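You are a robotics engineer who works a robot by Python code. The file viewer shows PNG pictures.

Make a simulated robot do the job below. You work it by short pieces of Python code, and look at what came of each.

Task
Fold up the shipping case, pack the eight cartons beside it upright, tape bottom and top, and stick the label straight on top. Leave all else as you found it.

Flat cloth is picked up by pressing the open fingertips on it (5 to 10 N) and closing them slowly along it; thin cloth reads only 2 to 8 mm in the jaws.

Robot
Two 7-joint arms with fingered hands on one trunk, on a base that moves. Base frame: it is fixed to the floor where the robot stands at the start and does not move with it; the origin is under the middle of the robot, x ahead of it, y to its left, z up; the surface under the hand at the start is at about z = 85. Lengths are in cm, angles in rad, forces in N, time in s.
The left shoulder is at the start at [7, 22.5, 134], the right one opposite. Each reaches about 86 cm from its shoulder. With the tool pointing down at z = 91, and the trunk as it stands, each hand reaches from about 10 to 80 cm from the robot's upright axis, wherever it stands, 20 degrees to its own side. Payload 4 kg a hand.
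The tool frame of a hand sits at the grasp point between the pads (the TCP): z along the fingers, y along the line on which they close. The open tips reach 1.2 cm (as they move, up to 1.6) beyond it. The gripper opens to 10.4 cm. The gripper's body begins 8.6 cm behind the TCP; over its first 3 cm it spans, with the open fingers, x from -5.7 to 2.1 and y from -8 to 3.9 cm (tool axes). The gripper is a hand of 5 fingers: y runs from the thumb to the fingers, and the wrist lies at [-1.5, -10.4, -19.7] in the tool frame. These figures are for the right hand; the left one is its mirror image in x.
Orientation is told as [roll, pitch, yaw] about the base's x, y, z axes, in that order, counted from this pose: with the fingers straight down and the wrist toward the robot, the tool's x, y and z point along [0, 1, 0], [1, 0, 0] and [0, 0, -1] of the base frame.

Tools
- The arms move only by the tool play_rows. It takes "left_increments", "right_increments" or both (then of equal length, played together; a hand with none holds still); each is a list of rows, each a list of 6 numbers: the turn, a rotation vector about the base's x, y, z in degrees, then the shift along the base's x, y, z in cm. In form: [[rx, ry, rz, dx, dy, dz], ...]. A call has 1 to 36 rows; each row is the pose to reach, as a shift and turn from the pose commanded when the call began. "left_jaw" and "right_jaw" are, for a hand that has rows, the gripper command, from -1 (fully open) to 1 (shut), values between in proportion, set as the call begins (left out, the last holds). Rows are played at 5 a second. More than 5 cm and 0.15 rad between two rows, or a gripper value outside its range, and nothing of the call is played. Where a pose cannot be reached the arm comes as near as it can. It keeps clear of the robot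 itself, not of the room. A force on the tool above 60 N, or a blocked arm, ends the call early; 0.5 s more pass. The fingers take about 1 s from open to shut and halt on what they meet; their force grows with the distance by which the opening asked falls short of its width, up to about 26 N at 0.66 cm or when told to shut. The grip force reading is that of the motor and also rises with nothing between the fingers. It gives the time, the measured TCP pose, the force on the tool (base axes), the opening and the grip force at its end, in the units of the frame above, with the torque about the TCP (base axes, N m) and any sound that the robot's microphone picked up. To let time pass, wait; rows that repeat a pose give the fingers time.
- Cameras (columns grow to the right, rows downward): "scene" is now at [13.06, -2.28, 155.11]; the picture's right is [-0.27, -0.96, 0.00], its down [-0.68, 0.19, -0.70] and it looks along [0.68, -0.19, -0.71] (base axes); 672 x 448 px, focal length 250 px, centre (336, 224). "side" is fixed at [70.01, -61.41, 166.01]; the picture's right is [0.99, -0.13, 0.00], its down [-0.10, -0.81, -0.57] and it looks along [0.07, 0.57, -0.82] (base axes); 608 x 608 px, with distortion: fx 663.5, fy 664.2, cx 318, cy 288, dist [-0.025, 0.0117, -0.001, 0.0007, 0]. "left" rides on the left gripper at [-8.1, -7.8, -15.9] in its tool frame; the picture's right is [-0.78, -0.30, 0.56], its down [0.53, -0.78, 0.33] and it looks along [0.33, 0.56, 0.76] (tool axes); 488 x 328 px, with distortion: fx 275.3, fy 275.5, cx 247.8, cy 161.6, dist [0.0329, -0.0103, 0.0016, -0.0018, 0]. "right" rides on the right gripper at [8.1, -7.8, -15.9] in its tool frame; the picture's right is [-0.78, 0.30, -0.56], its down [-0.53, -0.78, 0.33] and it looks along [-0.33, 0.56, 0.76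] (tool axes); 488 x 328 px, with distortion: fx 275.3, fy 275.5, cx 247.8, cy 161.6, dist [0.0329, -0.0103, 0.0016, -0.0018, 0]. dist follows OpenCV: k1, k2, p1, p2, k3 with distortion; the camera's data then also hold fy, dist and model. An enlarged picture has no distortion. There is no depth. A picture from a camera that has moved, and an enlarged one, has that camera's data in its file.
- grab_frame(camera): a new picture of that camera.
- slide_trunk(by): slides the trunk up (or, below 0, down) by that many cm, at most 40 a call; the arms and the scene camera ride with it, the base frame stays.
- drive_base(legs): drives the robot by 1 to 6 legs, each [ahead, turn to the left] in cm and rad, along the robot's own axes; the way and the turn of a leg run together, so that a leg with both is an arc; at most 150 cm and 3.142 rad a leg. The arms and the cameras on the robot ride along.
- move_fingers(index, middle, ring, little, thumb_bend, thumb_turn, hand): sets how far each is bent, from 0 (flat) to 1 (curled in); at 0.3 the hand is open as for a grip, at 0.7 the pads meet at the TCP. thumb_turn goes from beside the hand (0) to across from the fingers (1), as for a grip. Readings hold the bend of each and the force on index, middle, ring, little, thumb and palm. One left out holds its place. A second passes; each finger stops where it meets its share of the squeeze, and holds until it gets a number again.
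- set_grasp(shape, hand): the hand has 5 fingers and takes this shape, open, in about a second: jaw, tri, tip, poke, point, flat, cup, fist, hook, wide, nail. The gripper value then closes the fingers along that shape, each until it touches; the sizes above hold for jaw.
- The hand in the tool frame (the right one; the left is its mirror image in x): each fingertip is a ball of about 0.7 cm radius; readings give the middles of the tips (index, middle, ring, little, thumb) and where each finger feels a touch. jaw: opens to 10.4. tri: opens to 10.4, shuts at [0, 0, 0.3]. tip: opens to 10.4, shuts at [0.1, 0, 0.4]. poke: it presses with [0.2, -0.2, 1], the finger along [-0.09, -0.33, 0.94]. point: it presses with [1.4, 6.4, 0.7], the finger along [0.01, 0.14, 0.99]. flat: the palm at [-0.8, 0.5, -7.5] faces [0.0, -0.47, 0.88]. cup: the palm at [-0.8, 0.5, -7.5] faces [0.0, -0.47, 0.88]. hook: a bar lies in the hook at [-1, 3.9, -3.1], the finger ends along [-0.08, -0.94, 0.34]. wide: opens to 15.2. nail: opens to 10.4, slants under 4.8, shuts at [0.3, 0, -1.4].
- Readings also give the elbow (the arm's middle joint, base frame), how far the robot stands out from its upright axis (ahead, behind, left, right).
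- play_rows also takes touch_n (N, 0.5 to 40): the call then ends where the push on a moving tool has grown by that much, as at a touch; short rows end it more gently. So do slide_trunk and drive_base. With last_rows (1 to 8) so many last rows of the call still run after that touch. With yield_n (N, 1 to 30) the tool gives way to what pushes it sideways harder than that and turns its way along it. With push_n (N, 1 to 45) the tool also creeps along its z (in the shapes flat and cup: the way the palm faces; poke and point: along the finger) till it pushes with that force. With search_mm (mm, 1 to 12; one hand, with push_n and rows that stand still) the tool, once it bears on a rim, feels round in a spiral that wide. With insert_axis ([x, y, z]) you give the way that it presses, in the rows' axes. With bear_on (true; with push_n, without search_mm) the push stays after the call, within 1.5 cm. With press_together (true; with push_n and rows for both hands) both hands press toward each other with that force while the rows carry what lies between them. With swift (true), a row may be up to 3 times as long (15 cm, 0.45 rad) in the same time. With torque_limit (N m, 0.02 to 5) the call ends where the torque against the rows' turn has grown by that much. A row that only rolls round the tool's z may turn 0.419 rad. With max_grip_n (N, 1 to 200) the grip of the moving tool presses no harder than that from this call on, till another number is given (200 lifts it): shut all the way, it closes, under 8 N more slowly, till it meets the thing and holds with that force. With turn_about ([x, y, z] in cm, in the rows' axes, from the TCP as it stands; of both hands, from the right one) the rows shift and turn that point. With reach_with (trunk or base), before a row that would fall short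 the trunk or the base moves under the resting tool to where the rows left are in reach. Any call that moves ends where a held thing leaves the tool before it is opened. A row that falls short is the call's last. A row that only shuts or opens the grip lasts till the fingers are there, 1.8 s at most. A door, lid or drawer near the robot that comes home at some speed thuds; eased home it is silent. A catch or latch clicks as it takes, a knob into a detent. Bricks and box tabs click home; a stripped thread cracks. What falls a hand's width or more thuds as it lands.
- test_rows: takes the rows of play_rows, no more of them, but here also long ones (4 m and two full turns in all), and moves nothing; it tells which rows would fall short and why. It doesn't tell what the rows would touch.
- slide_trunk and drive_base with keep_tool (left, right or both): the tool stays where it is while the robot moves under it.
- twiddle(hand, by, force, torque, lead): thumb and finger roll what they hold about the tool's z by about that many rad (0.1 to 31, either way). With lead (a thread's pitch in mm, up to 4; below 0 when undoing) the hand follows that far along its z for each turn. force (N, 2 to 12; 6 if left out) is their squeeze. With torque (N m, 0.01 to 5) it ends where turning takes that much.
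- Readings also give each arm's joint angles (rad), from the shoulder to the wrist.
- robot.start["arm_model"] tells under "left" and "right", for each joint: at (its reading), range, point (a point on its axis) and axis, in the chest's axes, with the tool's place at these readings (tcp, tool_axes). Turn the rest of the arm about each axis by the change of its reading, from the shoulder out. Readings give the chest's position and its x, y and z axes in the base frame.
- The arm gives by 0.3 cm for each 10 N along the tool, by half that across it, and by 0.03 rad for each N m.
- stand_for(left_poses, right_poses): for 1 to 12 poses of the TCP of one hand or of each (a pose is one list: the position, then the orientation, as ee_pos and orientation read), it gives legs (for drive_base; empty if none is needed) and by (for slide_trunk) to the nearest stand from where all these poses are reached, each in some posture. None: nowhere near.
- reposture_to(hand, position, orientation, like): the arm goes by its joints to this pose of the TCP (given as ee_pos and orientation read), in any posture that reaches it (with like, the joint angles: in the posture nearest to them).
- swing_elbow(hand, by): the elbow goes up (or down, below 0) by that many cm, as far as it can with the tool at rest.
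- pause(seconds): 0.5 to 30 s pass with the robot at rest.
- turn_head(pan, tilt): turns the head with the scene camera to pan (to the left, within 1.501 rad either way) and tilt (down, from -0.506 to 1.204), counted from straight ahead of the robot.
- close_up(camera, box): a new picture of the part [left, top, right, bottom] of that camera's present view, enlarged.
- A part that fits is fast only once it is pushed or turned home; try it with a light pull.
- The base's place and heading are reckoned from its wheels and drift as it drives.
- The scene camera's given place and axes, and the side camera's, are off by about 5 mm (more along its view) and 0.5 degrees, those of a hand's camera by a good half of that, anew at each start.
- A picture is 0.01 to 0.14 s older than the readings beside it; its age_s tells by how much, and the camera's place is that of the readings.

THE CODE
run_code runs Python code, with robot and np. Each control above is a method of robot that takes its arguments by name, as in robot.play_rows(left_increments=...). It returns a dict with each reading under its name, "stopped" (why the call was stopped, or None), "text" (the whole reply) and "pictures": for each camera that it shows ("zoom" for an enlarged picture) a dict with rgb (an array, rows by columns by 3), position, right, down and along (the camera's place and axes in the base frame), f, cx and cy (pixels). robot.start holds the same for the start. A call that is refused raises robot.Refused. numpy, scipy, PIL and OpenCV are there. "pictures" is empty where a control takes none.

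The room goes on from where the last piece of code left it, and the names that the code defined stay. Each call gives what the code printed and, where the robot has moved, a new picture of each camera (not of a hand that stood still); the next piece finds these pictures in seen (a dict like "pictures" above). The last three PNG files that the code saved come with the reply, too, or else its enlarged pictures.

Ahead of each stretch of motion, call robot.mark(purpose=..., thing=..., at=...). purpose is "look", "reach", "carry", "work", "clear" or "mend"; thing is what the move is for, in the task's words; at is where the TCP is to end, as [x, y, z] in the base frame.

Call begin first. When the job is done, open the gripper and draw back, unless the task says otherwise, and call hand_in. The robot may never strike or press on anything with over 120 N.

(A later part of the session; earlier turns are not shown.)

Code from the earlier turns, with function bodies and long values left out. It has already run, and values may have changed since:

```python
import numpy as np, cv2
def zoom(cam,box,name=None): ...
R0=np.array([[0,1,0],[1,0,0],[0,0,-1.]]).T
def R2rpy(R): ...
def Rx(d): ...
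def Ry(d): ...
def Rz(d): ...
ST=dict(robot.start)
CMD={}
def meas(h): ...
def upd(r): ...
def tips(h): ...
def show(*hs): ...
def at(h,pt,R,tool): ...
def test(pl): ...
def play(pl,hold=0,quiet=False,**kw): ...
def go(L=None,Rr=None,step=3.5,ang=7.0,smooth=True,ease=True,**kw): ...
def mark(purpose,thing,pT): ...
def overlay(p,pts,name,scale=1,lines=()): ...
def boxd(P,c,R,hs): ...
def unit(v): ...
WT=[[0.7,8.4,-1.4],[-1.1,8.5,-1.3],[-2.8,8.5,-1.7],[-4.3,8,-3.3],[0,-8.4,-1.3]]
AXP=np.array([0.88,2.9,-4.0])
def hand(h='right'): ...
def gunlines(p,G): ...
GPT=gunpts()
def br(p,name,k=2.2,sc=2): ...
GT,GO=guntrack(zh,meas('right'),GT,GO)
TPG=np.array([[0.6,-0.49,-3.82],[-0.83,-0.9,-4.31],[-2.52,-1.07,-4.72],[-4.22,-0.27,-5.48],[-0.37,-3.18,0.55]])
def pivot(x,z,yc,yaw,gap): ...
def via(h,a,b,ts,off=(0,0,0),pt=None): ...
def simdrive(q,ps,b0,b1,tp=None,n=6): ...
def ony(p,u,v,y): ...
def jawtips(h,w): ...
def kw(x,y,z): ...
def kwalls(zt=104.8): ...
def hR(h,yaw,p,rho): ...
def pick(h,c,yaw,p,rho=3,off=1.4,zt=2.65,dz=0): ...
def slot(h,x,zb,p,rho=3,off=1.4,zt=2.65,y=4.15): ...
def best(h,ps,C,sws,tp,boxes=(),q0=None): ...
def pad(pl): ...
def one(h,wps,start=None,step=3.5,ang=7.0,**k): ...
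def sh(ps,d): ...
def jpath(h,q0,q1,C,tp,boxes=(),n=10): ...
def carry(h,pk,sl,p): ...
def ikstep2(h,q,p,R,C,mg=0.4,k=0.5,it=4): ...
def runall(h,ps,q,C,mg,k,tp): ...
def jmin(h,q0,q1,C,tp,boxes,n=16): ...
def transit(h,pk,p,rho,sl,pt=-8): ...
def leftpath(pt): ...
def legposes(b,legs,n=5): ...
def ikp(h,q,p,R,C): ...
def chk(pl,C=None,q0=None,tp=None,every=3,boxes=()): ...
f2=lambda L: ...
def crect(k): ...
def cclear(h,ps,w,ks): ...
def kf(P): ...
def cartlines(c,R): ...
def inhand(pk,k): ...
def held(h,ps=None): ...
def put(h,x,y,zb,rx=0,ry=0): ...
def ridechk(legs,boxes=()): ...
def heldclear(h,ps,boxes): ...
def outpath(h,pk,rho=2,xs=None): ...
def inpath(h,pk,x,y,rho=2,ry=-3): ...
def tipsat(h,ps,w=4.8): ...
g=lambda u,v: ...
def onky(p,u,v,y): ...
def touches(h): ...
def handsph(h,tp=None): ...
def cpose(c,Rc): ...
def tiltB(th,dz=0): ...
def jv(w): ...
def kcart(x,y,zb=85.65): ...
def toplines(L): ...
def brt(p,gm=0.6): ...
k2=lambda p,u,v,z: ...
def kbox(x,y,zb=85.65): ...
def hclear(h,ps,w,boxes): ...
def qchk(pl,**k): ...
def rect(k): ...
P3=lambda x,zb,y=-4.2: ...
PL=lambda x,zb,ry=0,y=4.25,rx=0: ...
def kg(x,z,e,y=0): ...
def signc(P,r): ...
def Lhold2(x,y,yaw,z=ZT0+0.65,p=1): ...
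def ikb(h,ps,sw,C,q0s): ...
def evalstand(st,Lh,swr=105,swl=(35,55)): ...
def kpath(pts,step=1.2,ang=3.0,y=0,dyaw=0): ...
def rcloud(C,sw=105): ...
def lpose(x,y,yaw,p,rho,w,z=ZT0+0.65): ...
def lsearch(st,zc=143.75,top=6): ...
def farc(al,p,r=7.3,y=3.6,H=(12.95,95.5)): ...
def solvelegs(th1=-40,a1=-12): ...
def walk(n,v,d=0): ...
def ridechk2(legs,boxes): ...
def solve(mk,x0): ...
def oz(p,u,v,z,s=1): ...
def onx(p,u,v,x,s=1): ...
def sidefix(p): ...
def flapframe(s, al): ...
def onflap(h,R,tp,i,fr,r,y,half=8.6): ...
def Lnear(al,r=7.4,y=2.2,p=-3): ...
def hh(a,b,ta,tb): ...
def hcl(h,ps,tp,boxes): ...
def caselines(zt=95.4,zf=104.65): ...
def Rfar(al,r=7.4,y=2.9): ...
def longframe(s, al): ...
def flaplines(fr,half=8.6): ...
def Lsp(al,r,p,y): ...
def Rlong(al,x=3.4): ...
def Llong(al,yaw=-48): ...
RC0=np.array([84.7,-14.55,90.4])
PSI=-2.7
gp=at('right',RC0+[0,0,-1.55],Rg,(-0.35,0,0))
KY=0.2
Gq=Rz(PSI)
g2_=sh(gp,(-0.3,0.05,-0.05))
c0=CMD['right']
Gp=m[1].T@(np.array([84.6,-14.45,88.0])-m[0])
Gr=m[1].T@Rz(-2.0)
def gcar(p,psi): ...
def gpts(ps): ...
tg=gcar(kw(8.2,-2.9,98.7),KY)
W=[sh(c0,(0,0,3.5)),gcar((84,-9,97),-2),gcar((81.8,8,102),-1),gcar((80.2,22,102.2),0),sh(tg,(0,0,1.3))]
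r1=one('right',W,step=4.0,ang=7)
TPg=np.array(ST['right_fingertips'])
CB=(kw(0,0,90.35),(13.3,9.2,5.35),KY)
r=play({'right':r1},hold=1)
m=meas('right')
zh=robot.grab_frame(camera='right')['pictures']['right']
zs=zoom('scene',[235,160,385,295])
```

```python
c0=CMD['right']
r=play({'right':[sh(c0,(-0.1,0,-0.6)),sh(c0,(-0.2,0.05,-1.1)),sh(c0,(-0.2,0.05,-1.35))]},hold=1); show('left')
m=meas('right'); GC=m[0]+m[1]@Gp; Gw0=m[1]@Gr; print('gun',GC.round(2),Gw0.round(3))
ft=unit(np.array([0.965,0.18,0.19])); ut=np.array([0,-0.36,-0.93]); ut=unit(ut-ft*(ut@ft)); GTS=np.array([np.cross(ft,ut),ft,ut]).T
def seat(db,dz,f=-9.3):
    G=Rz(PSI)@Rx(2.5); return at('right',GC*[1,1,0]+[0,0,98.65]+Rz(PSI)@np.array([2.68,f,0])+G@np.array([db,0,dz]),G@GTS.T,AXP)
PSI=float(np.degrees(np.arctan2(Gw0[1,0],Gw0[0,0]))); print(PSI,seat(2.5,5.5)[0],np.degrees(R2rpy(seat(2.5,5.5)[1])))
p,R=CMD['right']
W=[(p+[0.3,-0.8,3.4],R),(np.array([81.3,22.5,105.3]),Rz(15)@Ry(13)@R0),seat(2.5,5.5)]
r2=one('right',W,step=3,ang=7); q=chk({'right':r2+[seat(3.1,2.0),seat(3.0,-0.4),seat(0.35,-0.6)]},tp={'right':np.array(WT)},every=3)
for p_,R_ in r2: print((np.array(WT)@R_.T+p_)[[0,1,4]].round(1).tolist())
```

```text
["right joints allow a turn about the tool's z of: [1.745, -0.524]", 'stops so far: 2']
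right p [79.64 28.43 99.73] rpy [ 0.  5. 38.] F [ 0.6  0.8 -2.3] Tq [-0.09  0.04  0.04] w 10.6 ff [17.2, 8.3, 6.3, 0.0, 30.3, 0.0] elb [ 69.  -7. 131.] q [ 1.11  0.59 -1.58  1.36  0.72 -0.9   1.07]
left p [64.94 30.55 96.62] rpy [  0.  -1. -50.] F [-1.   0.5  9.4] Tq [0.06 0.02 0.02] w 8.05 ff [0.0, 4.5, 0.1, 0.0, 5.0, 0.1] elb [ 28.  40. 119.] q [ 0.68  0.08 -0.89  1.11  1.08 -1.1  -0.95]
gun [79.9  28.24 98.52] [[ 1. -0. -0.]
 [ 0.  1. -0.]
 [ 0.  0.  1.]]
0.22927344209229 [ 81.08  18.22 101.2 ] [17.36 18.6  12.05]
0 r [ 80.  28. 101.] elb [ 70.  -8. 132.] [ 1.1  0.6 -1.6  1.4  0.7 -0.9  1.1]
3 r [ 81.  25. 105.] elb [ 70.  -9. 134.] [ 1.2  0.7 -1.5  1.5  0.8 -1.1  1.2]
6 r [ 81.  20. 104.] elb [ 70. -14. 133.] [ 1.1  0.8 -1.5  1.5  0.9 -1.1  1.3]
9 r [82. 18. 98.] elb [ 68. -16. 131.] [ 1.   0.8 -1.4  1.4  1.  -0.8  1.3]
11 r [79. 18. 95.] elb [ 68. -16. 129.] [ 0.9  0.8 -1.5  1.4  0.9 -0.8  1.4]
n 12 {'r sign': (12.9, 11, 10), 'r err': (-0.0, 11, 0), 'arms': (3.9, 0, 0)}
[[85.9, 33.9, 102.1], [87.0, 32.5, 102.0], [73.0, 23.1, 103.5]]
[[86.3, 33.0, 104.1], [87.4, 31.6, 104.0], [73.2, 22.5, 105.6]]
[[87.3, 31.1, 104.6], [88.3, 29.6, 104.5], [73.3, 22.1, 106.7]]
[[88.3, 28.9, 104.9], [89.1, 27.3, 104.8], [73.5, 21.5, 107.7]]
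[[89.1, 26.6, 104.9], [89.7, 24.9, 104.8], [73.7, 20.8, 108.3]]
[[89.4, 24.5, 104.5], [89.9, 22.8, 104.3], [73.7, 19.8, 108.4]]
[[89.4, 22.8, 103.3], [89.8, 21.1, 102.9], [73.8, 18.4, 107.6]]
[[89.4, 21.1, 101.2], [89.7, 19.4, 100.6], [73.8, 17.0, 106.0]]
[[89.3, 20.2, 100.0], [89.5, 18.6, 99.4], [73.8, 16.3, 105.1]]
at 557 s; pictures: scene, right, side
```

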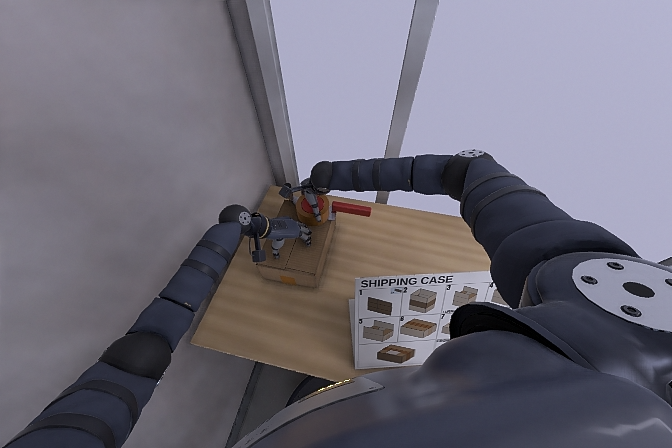

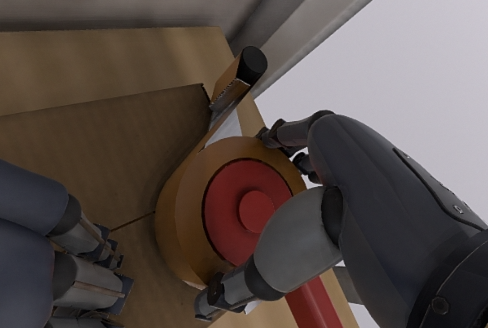

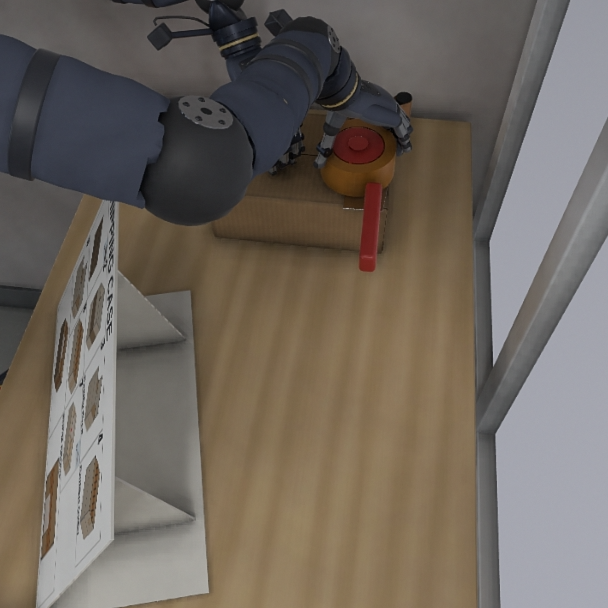

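```python
HZG=98.5
def seat(db,dz,f=-9.3):
    G=Rz(PSI)@Rx(2.5); return at('right',GC*[1,1,0]+[0,0,HZG]+Rz(PSI)@np.array([2.68,f,0])+G@np.array([db,0,dz]),G@GTS.T,AXP)
W[-1]=seat(3.0,5.5)
r2=one('right',W,step=3,ang=7)
r=play({'right':[sh((p,R),(0,0,-0.15))]})
mark('reach','tape gun handle',seat(0.35,-0.6)[0])
r=play({'right':[(p,R),(p,R)]+r2},right_jaw=-0.8)
if not r['stopped']:
    r=upd(robot.set_grasp(shape='hook',hand='right')); print(r['stopped'])
    r=upd(robot.move_fingers(thumb_turn=1.0,thumb_bend=0.3,hand='right')); print(r['stopped']); show(); hand()
zh=robot.grab_frame(camera='right')['pictures']['right']
def handlelines(p,G):
    V=np.array([[b,f,u] for u in(-1.6,1.6) for b,f in((1.55,-6),(3.8,-6),(3.8,-18.8),(1.55,-18.8))])@G.T+p
    return [V[[0,1,2,3,0]],V[[4,5,6,7,4]]]
GL=gunlines(GC,Rz(PSI))+handlelines(GC,Rz(PSI))
overlay(brt(zh,0.8),[],'a.png',2,GL)
zs=zoom('scene',[275,160,395,250]); overlay(brt(zs,0.8),tips('right'),'b.png',1.6,GL)
zd=sidefix(zoom('side',[290,90,480,290])); overlay(brt(zd,0.8),tips('right'),'c.png',1.6,GL)
```

```text
["right joints allow a turn about the tool's z of: [1.571, -0.524]", 'stops so far: 2']
right p [79.65 28.43 99.68] rpy [ 0.  5. 38.] F [ 0.8  1.5 -0.5] Tq [-0.1   0.06  0.05] w 10.63 ff [17.4, 8.3, 6.4, 0.0, 30.4, 0.1] elb [ 69.  -7. 131.] q [ 1.11  0.58 -1.57  1.35  0.72 -0.9   1.07]
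["right joints allow a turn about the tool's z of: [1.745, -0.524]", 'stops so far: 2']
right p [ 81.59  18.14 101.08] rpy [18. 19. 12.] F [-0.5 -0.  -0.1] Tq [ 0.02 -0.    0.03] w 13.85 ff [0.0, 0.0, 0.1, 0.1, 0.1, 0.0] elb [ 69. -17. 132.] q [ 1.    0.89 -1.4   1.48  1.03 -0.89  1.3 ]
None
None
left p [64.92 30.54 96.62] rpy [  0.  -1. -50.] F [-2.7  0.5  9.4] Tq [0.03 0.03 0.04] w 8.05 ff [0.0, 4.6, 0.0, 0.0, 4.5, 0.0] elb [ 28.  41. 119.] q [ 0.68  0.08 -0.89  1.11  1.08 -1.1  -0.95]
right p [ 81.62  18.14 101.07] rpy [18. 19. 12.] F [-0.8  0.  -0.5] Tq [ 0.   -0.01  0.01] w 7.49 ff [0.0, 0.0, 0.1, 0.0, 0.1, 0.0] elb [ 69. -17. 132.] q [ 1.    0.89 -1.4   1.48  1.02 -0.89  1.3 ]
tips [[0.82, 3.39, -1.69], [-1.0, 3.63, -0.96], [-2.81, 3.1, -1.43], [-4.7, 2.11, -3.08], [7.38, -2.77, -1.78]]
bend [0.59, 0.52, 0.58, 0.67, 0.32, 0.43] ff [0.0, 0.0, 0.1, 0.0, 0.1, 0.0] grip 0.1
[]
at 563 s; pictures: scene, right, side, a.png, b.png, c.png
```

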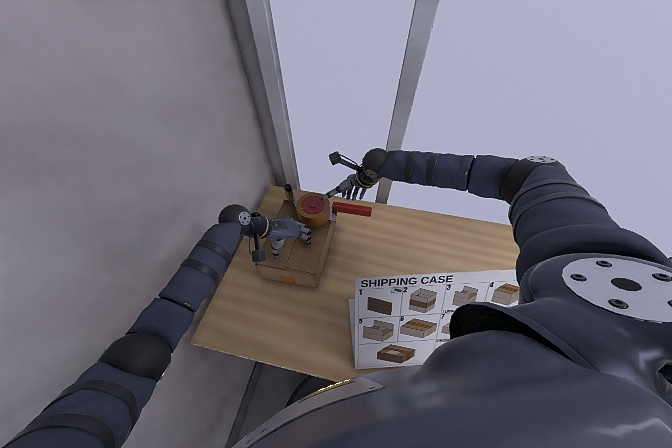

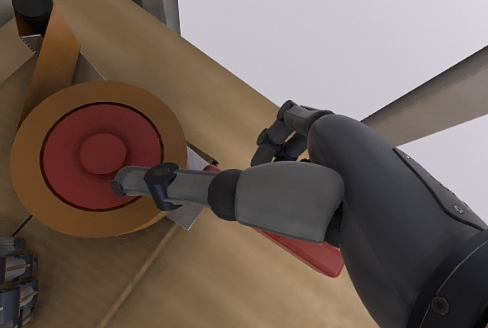

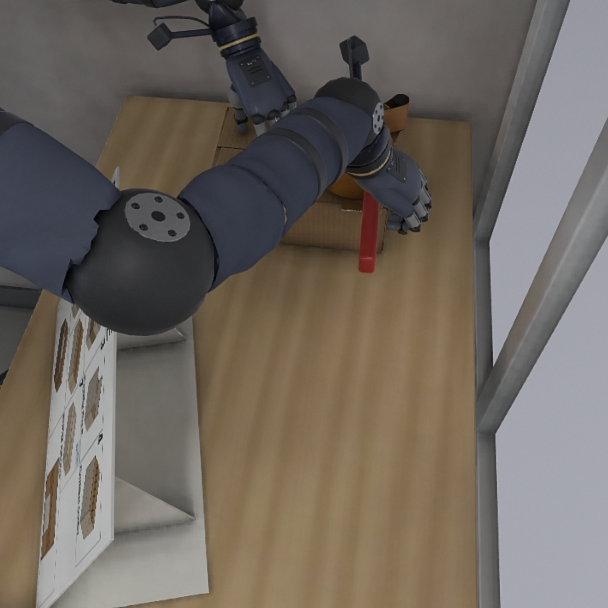

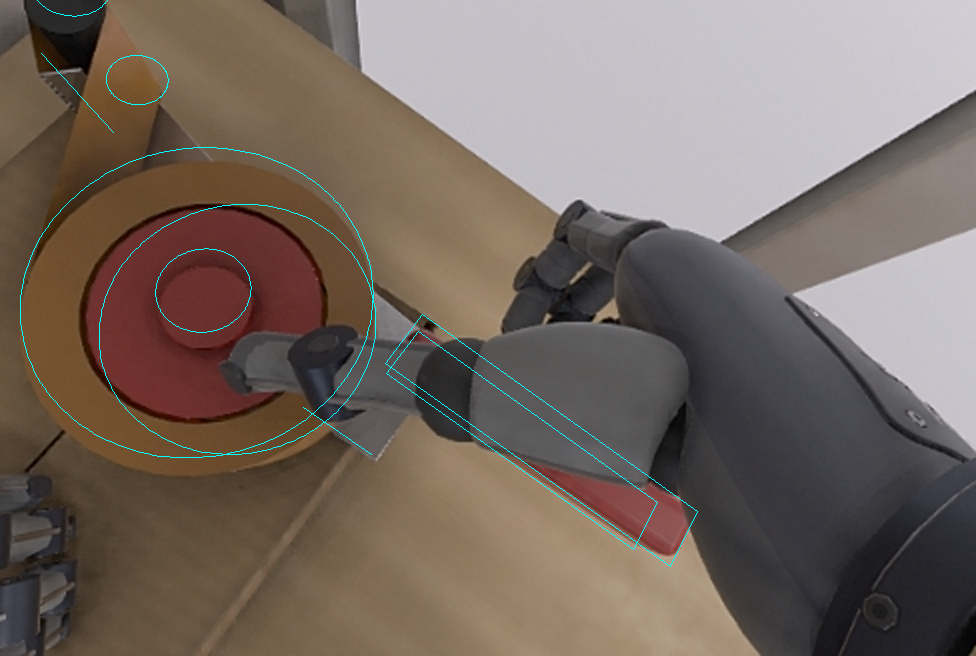

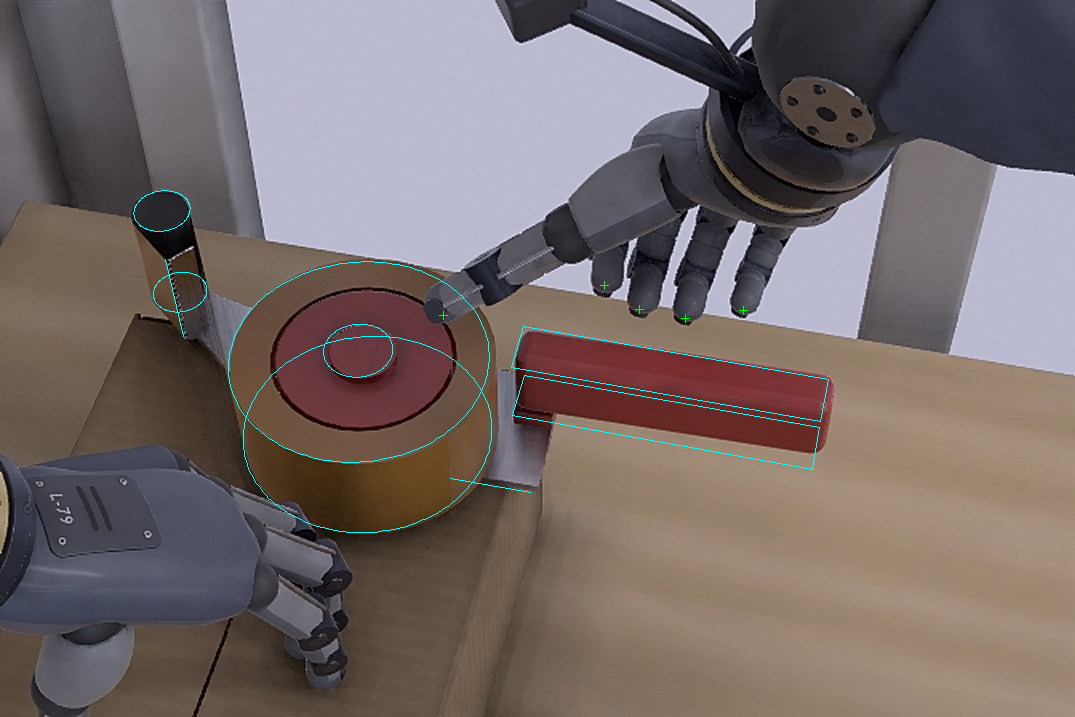

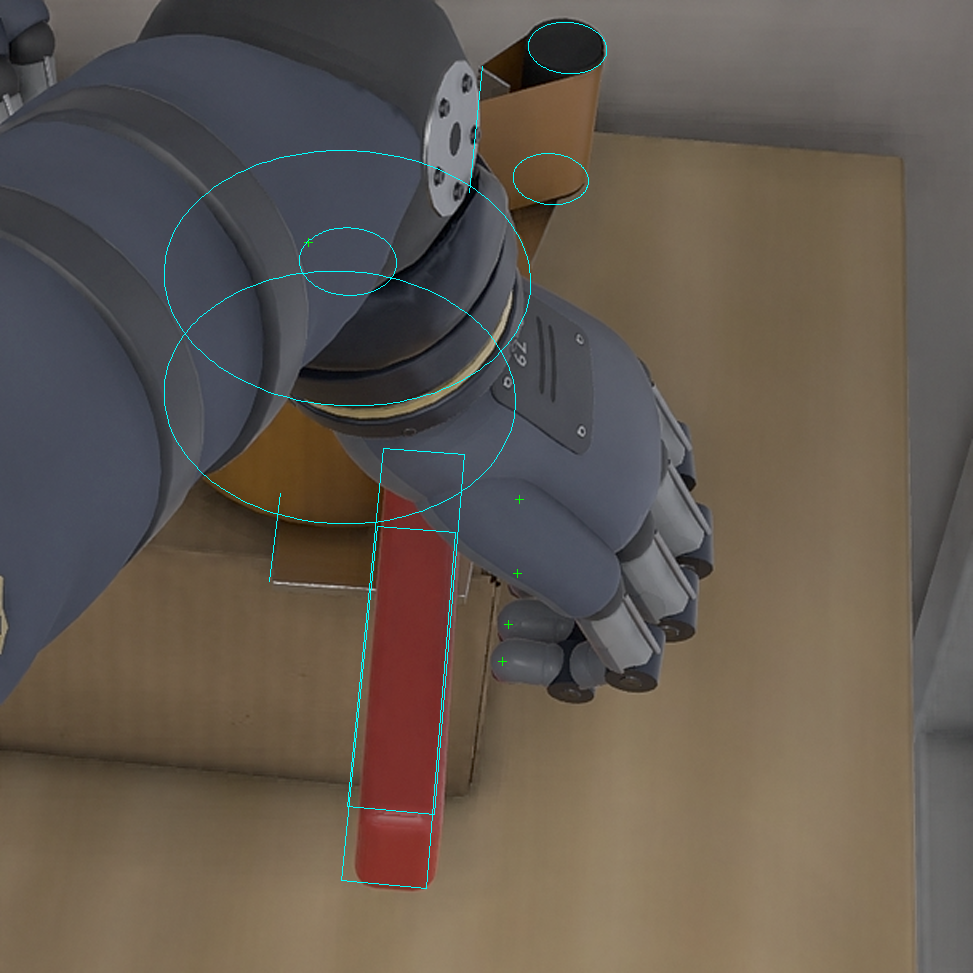

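```python
r=upd(robot.move_fingers(thumb_turn=1.0,thumb_bend=0.3,hand='right')); print(r['stopped']); hand()
if ST['right_bend'][5]>0.8:
    r=go(None,[seat(3.1,2.0),seat(3.0,-0.4),seat(1.8,-0.65),seat(0.35,-0.6)],step=1.4,ang=6,hold=1); hand()
zs=zoom('scene',[275,160,395,250]); overlay(brt(zs,0.8),tips('right'),'b.png',1.6,GL)
zd=sidefix(zoom('side',[290,90,480,290])); overlay(brt(zd,0.8),tips('right'),'c.png',1.6,GL)
z1=zoom('left',[60,0,300,160]); overlay(brt(z1,0.7),tips('right'),'a.png',2,GL)
```

```text
None
tips [[0.82, 3.39, -1.69], [-1.0, 3.63, -0.96], [-2.81, 3.1, -1.43], [-4.73, 2.06, -3.12], [1.34, -6.15, 0.14]]
bend [0.59, 0.52, 0.58, 0.67, 0.35, 0.9] ff [0.1, 0.1, 0.0, 0.1, 0.0, 0.1] grip 0.0
[]
["right joints allow a turn about the tool's z of: [1.745, -0.349]", 'stops so far: 2']
right p [79.06 18.52 94.92] rpy [17. 19. 12.] F [ 1.1 -0.7  1.3] Tq [-0.03 -0.02  0.06] w 7.95 ff [0.0, 0.1, 0.0, 0.0, 0.0, 1.2] elb [ 68. -16. 129.] q [ 0.91  0.82 -1.44  1.42  0.91 -0.79  1.39]
tips [[0.82, 3.39, -1.69], [-1.0, 3.63, -0.96], [-2.81, 3.1, -1.43], [-4.73, 2.06, -3.12], [0.04, -5.97, 0.11]]
bend [0.59, 0.52, 0.58, 0.67, 0.35, 0.98] ff [0.0, 0.1, 0.0, 0.0, 0.0, 1.2] grip 0.1
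[]
at 567 s; pictures: scene, right, side, b.png, c.png, a.png
```

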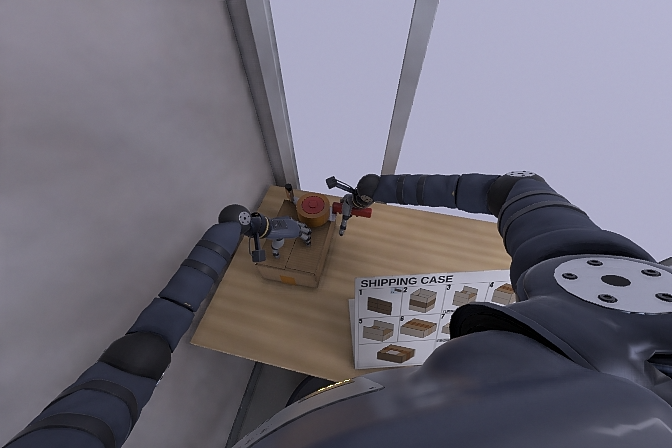

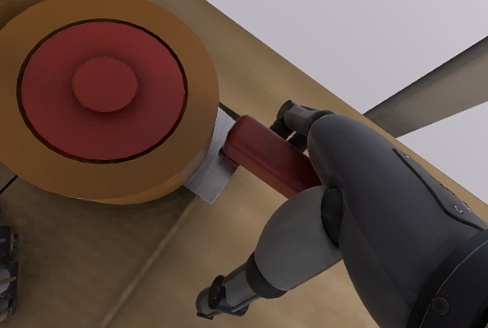

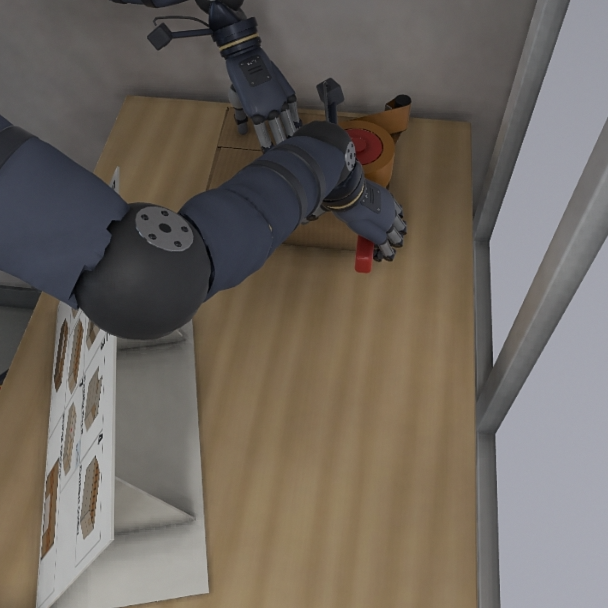

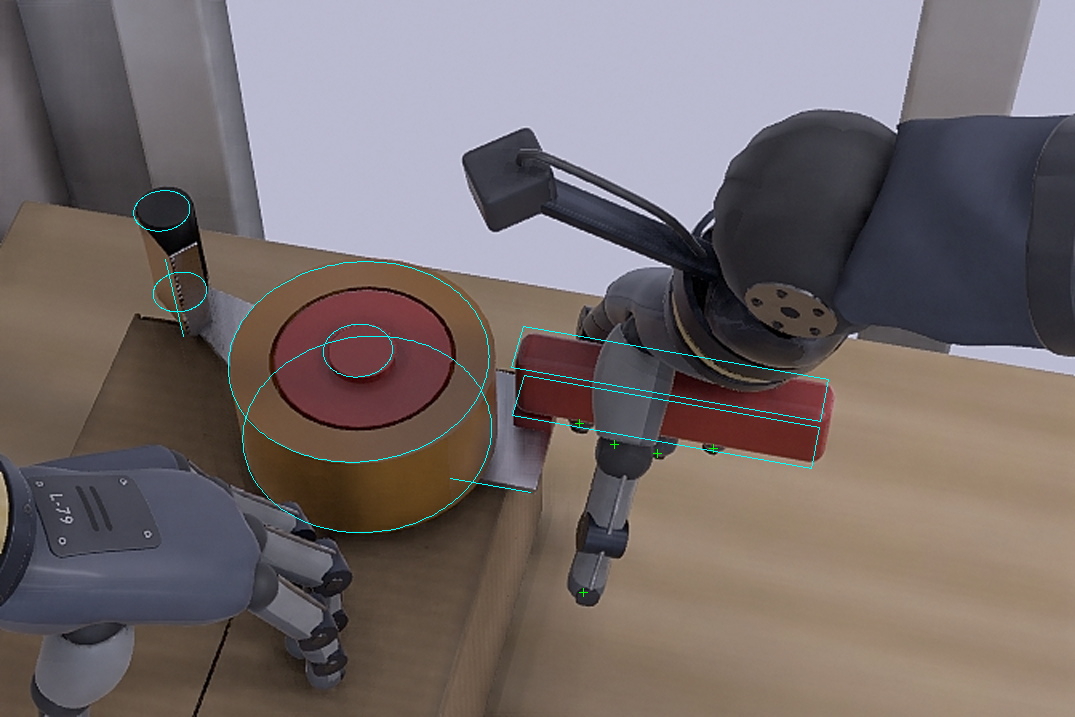

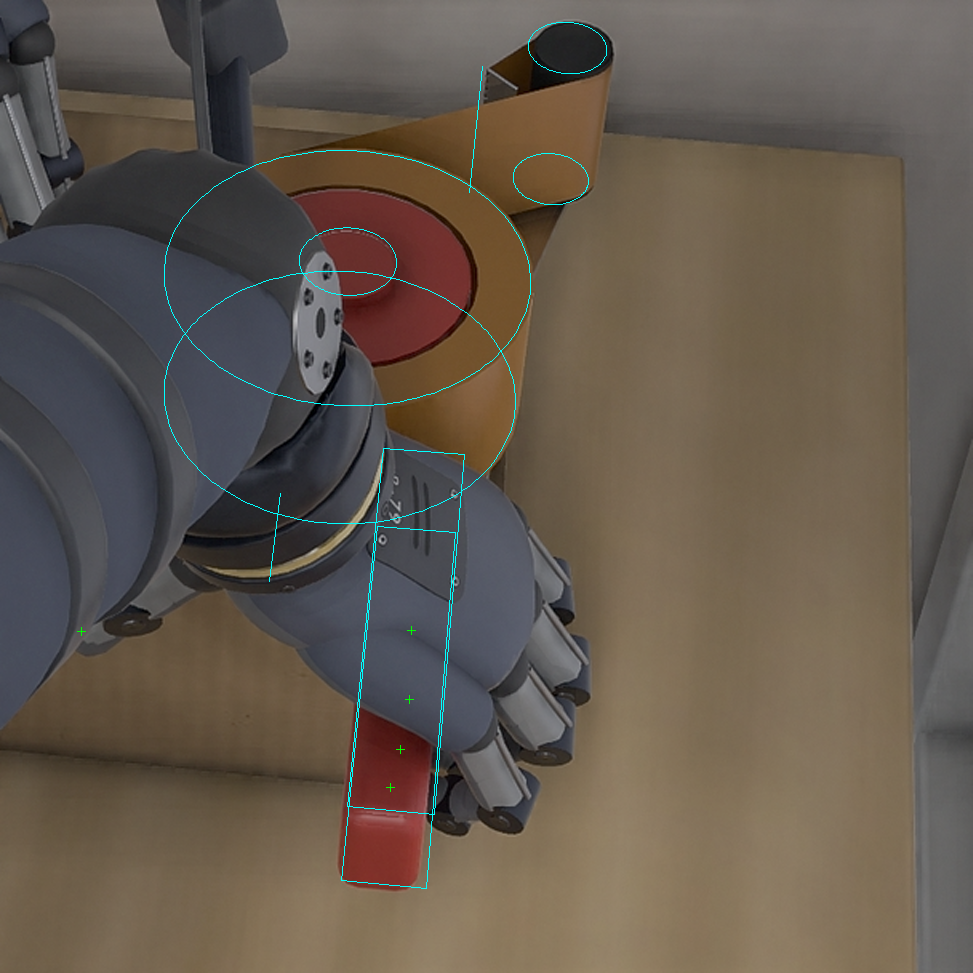

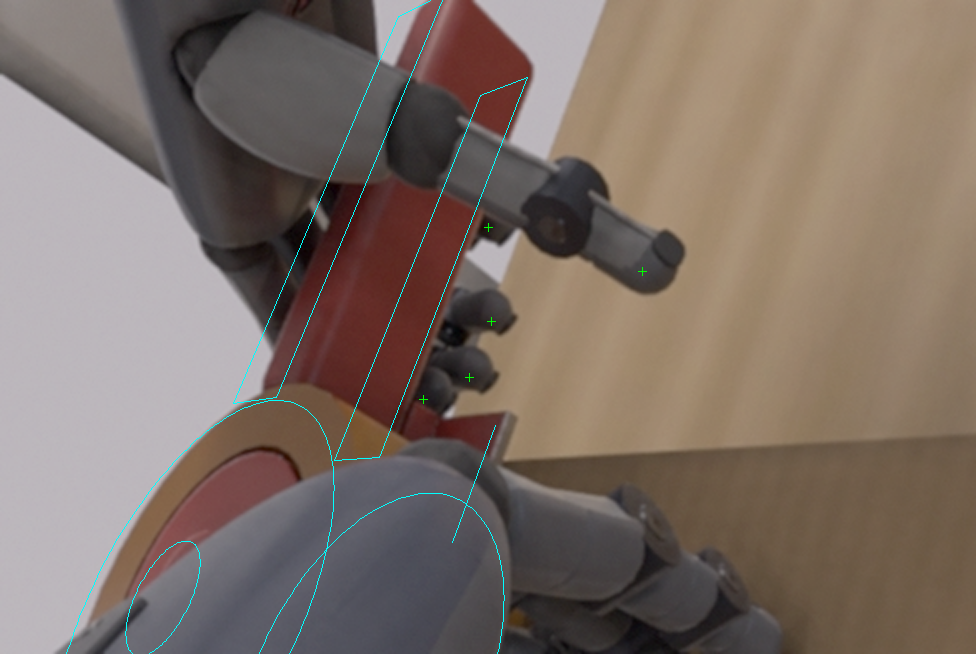

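```python
r=upd(robot.move_fingers(index=1.0,middle=1.0,ring=1.0,little=1.0,hand='right')); print(r['stopped']); show('right'); hand()
r=upd(robot.move_fingers(index=1.0,middle=1.0,ring=1.0,little=1.0,thumb_bend=1.0,hand='right')); print(r['stopped']); show(); hand()
zh=robot.grab_frame(camera='right')['pictures']['right']; m=meas('right')
overlay(brt(zh,0.8),[],'a.png',2,gunlines(m[0]+m[1]@GO,m[1]@GT))
zs=zoom('scene',[275,160,395,250]); overlay(brt(zs,0.8),tips('right'),'b.png',1.6,GL); print(TPG)
```

```text
None
right p [79.02 18.53 94.92] rpy [17. 19. 12.] F [-1.7 -0.   0.3] Tq [-0.11  0.04  0.13] w 5.54 ff [4.6, 10.5, 9.9, 0.0, 16.6, 5.7] elb [ 68. -16. 129.] q [ 0.91  0.82 -1.44  1.42  0.91 -0.8   1.38]
tips [[0.67, 0.05, -3.19], [-1.02, -0.39, -3.85], [-2.45, -0.69, -4.3], [-4.6, 0.76, -3.79], [0.32, -6.1, 0.1]]
bend [0.84, 0.89, 0.88, 0.76, 0.16, 0.98] ff [4.6, 10.5, 9.9, 0.0, 16.6, 5.7] grip 23.8
['right_touch: [[0.92, -0.07, -3.59], [-0.84, -0.57, -4.23], [-2.02, -1.43, -4.51], -, [0.5, -2.5, -6.81]]']
None
left p [64.94 30.56 96.61] rpy [  0.  -1. -50.] F [-2.1  0.1 10. ] Tq [ 0.03 -0.    0.02] w 8.05 ff [0.0, 4.9, 0.0, 0.0, 4.7, 0.0] elb [ 28.  41. 119.] q [ 0.68  0.08 -0.89  1.11  1.08 -1.1  -0.95]
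right p [79.19 18.48 94.87] rpy [17. 19. 12.] F [ 0.9  0.6 -2.1] Tq [-0.34  0.07  0.03] w 4.66 ff [16.2, 15.9, 12.5, 0.0, 38.0, 7.0] elb [ 68. -16. 129.] q [ 0.91  0.82 -1.44  1.42  0.91 -0.8   1.38]
tips [[0.7, -0.01, -3.4], [-0.97, -0.56, -4.08], [-2.47, -0.8, -4.4], [-4.25, 0.48, -4.84], [0.28, -4.89, 0.25]]
bend [0.85, 0.89, 0.89, 0.83, 0.34, 1.0] ff [16.2, 15.9, 12.5, 0.0, 38.0, 7.0] grip 44.8
['right_touch: [[0.79, -0.12, -3.72], [-0.78, -0.64, -4.36], [-2.12, -1.38, -4.59], -, [0.36, -2.38, -6.99]]']
[[ 0.6  -0.49 -3.82]
 [-0.83 -0.9  -4.31]
 [-2.52 -1.07 -4.72]
 [-4.22 -0.27 -5.48]
 [-0.37 -3.18  0.55]]
at 570 s; pictures: scene, right, side, a.png, b.png
```

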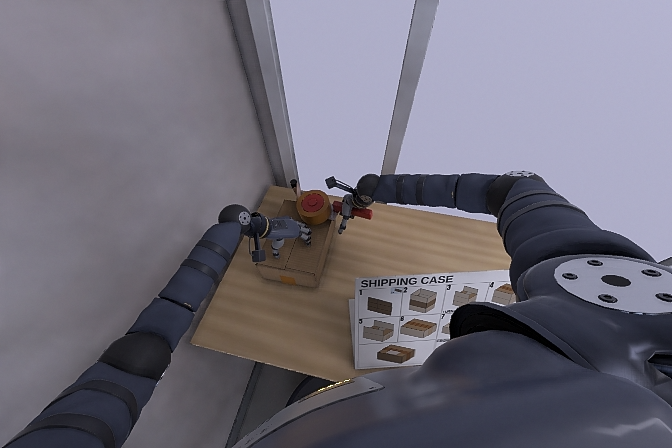

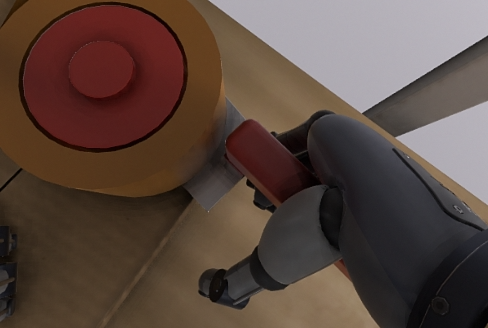

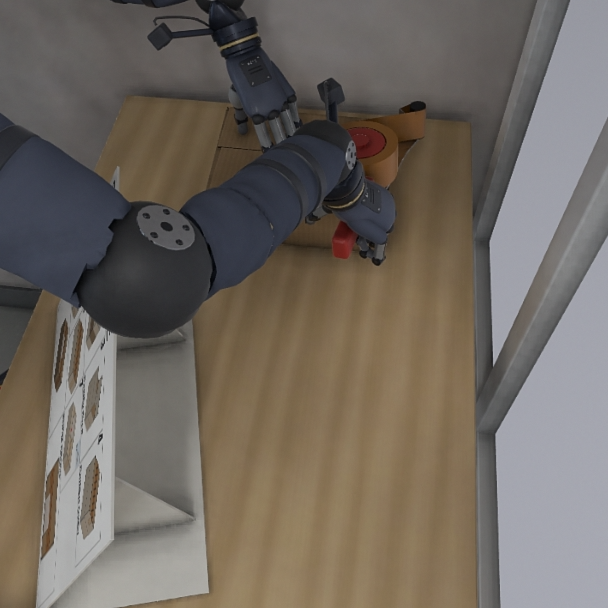

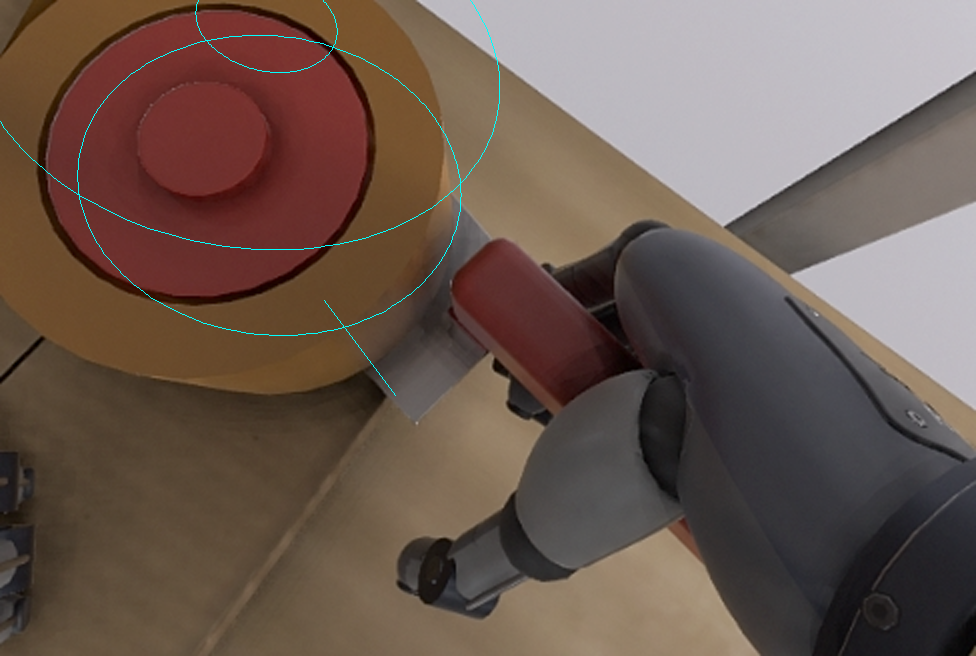

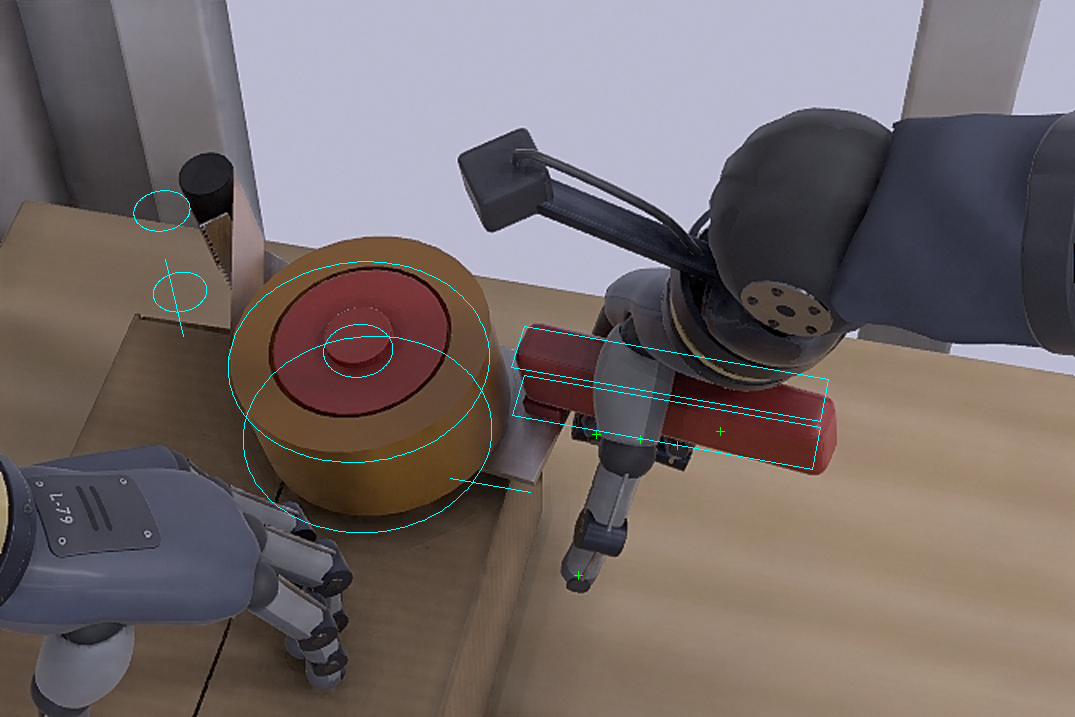

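```python
p,R=CMD['right']; mark('carry','tape gun',p+[1,-2,5])
r=go(None,[(p+[0.3,-0.5,2.5],R),(p+[1,-2,5],R)],step=1.8,hold=3); show('left'); hand()
zh=robot.grab_frame(camera='right')['pictures']['right']; mh=meas('right')
z2=zoom('scene',[275,150,395,230]); z3=sidefix(zoom('side',[310,50,490,230]))
br(zh,'a.png',1.3,2.2); br(z2,'b.png',1.3,1.8); br(z3,'c.png',1.2,1.8)
```

```text
["right joints allow a turn about the tool's z of: [1.92, -0.524]", 'stops so far: 2']
right p [80.07 16.6  99.92] rpy [17. 19. 12.] F [ 1.  -0.6 -3.5] Tq [-0.31  0.09  0.03] w 4.62 ff [15.7, 15.9, 11.9, 0.0, 35.5, 6.7] elb [ 68. -19. 131.] q [ 0.95  0.93 -1.4   1.55  0.97 -0.87  1.35]
left p [64.94 30.55 96.61] rpy [  0.  -1. -50.] F [-2.8  0.9  9.3] Tq [0.04 0.05 0.04] w 8.05 ff [0.1, 5.1, 0.0, 0.0, 4.8, 0.0] elb [ 28.  41. 119.] q [ 0.68  0.08 -0.89  1.11  1.08 -1.1  -0.95]
tips [[0.7, -0.01, -3.4], [-0.97, -0.56, -4.08], [-2.47, -0.8, -4.4], [-4.29, 0.57, -4.98], [0.28, -4.89, 0.25]]
bend [0.85, 0.89, 0.89, 0.84, 0.34, 1.0] ff [15.7, 15.9, 11.9, 0.0, 35.5, 6.7] grip 43.1
['right_touch: [[0.8, -0.17, -3.79], [-0.83, -0.83, -4.31], [-2.03, -1.4, -4.61], -, [0.48, -2.43, -7.13]]']
at 573 s; pictures: scene, right, side, a.png, b.png, c.png
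```

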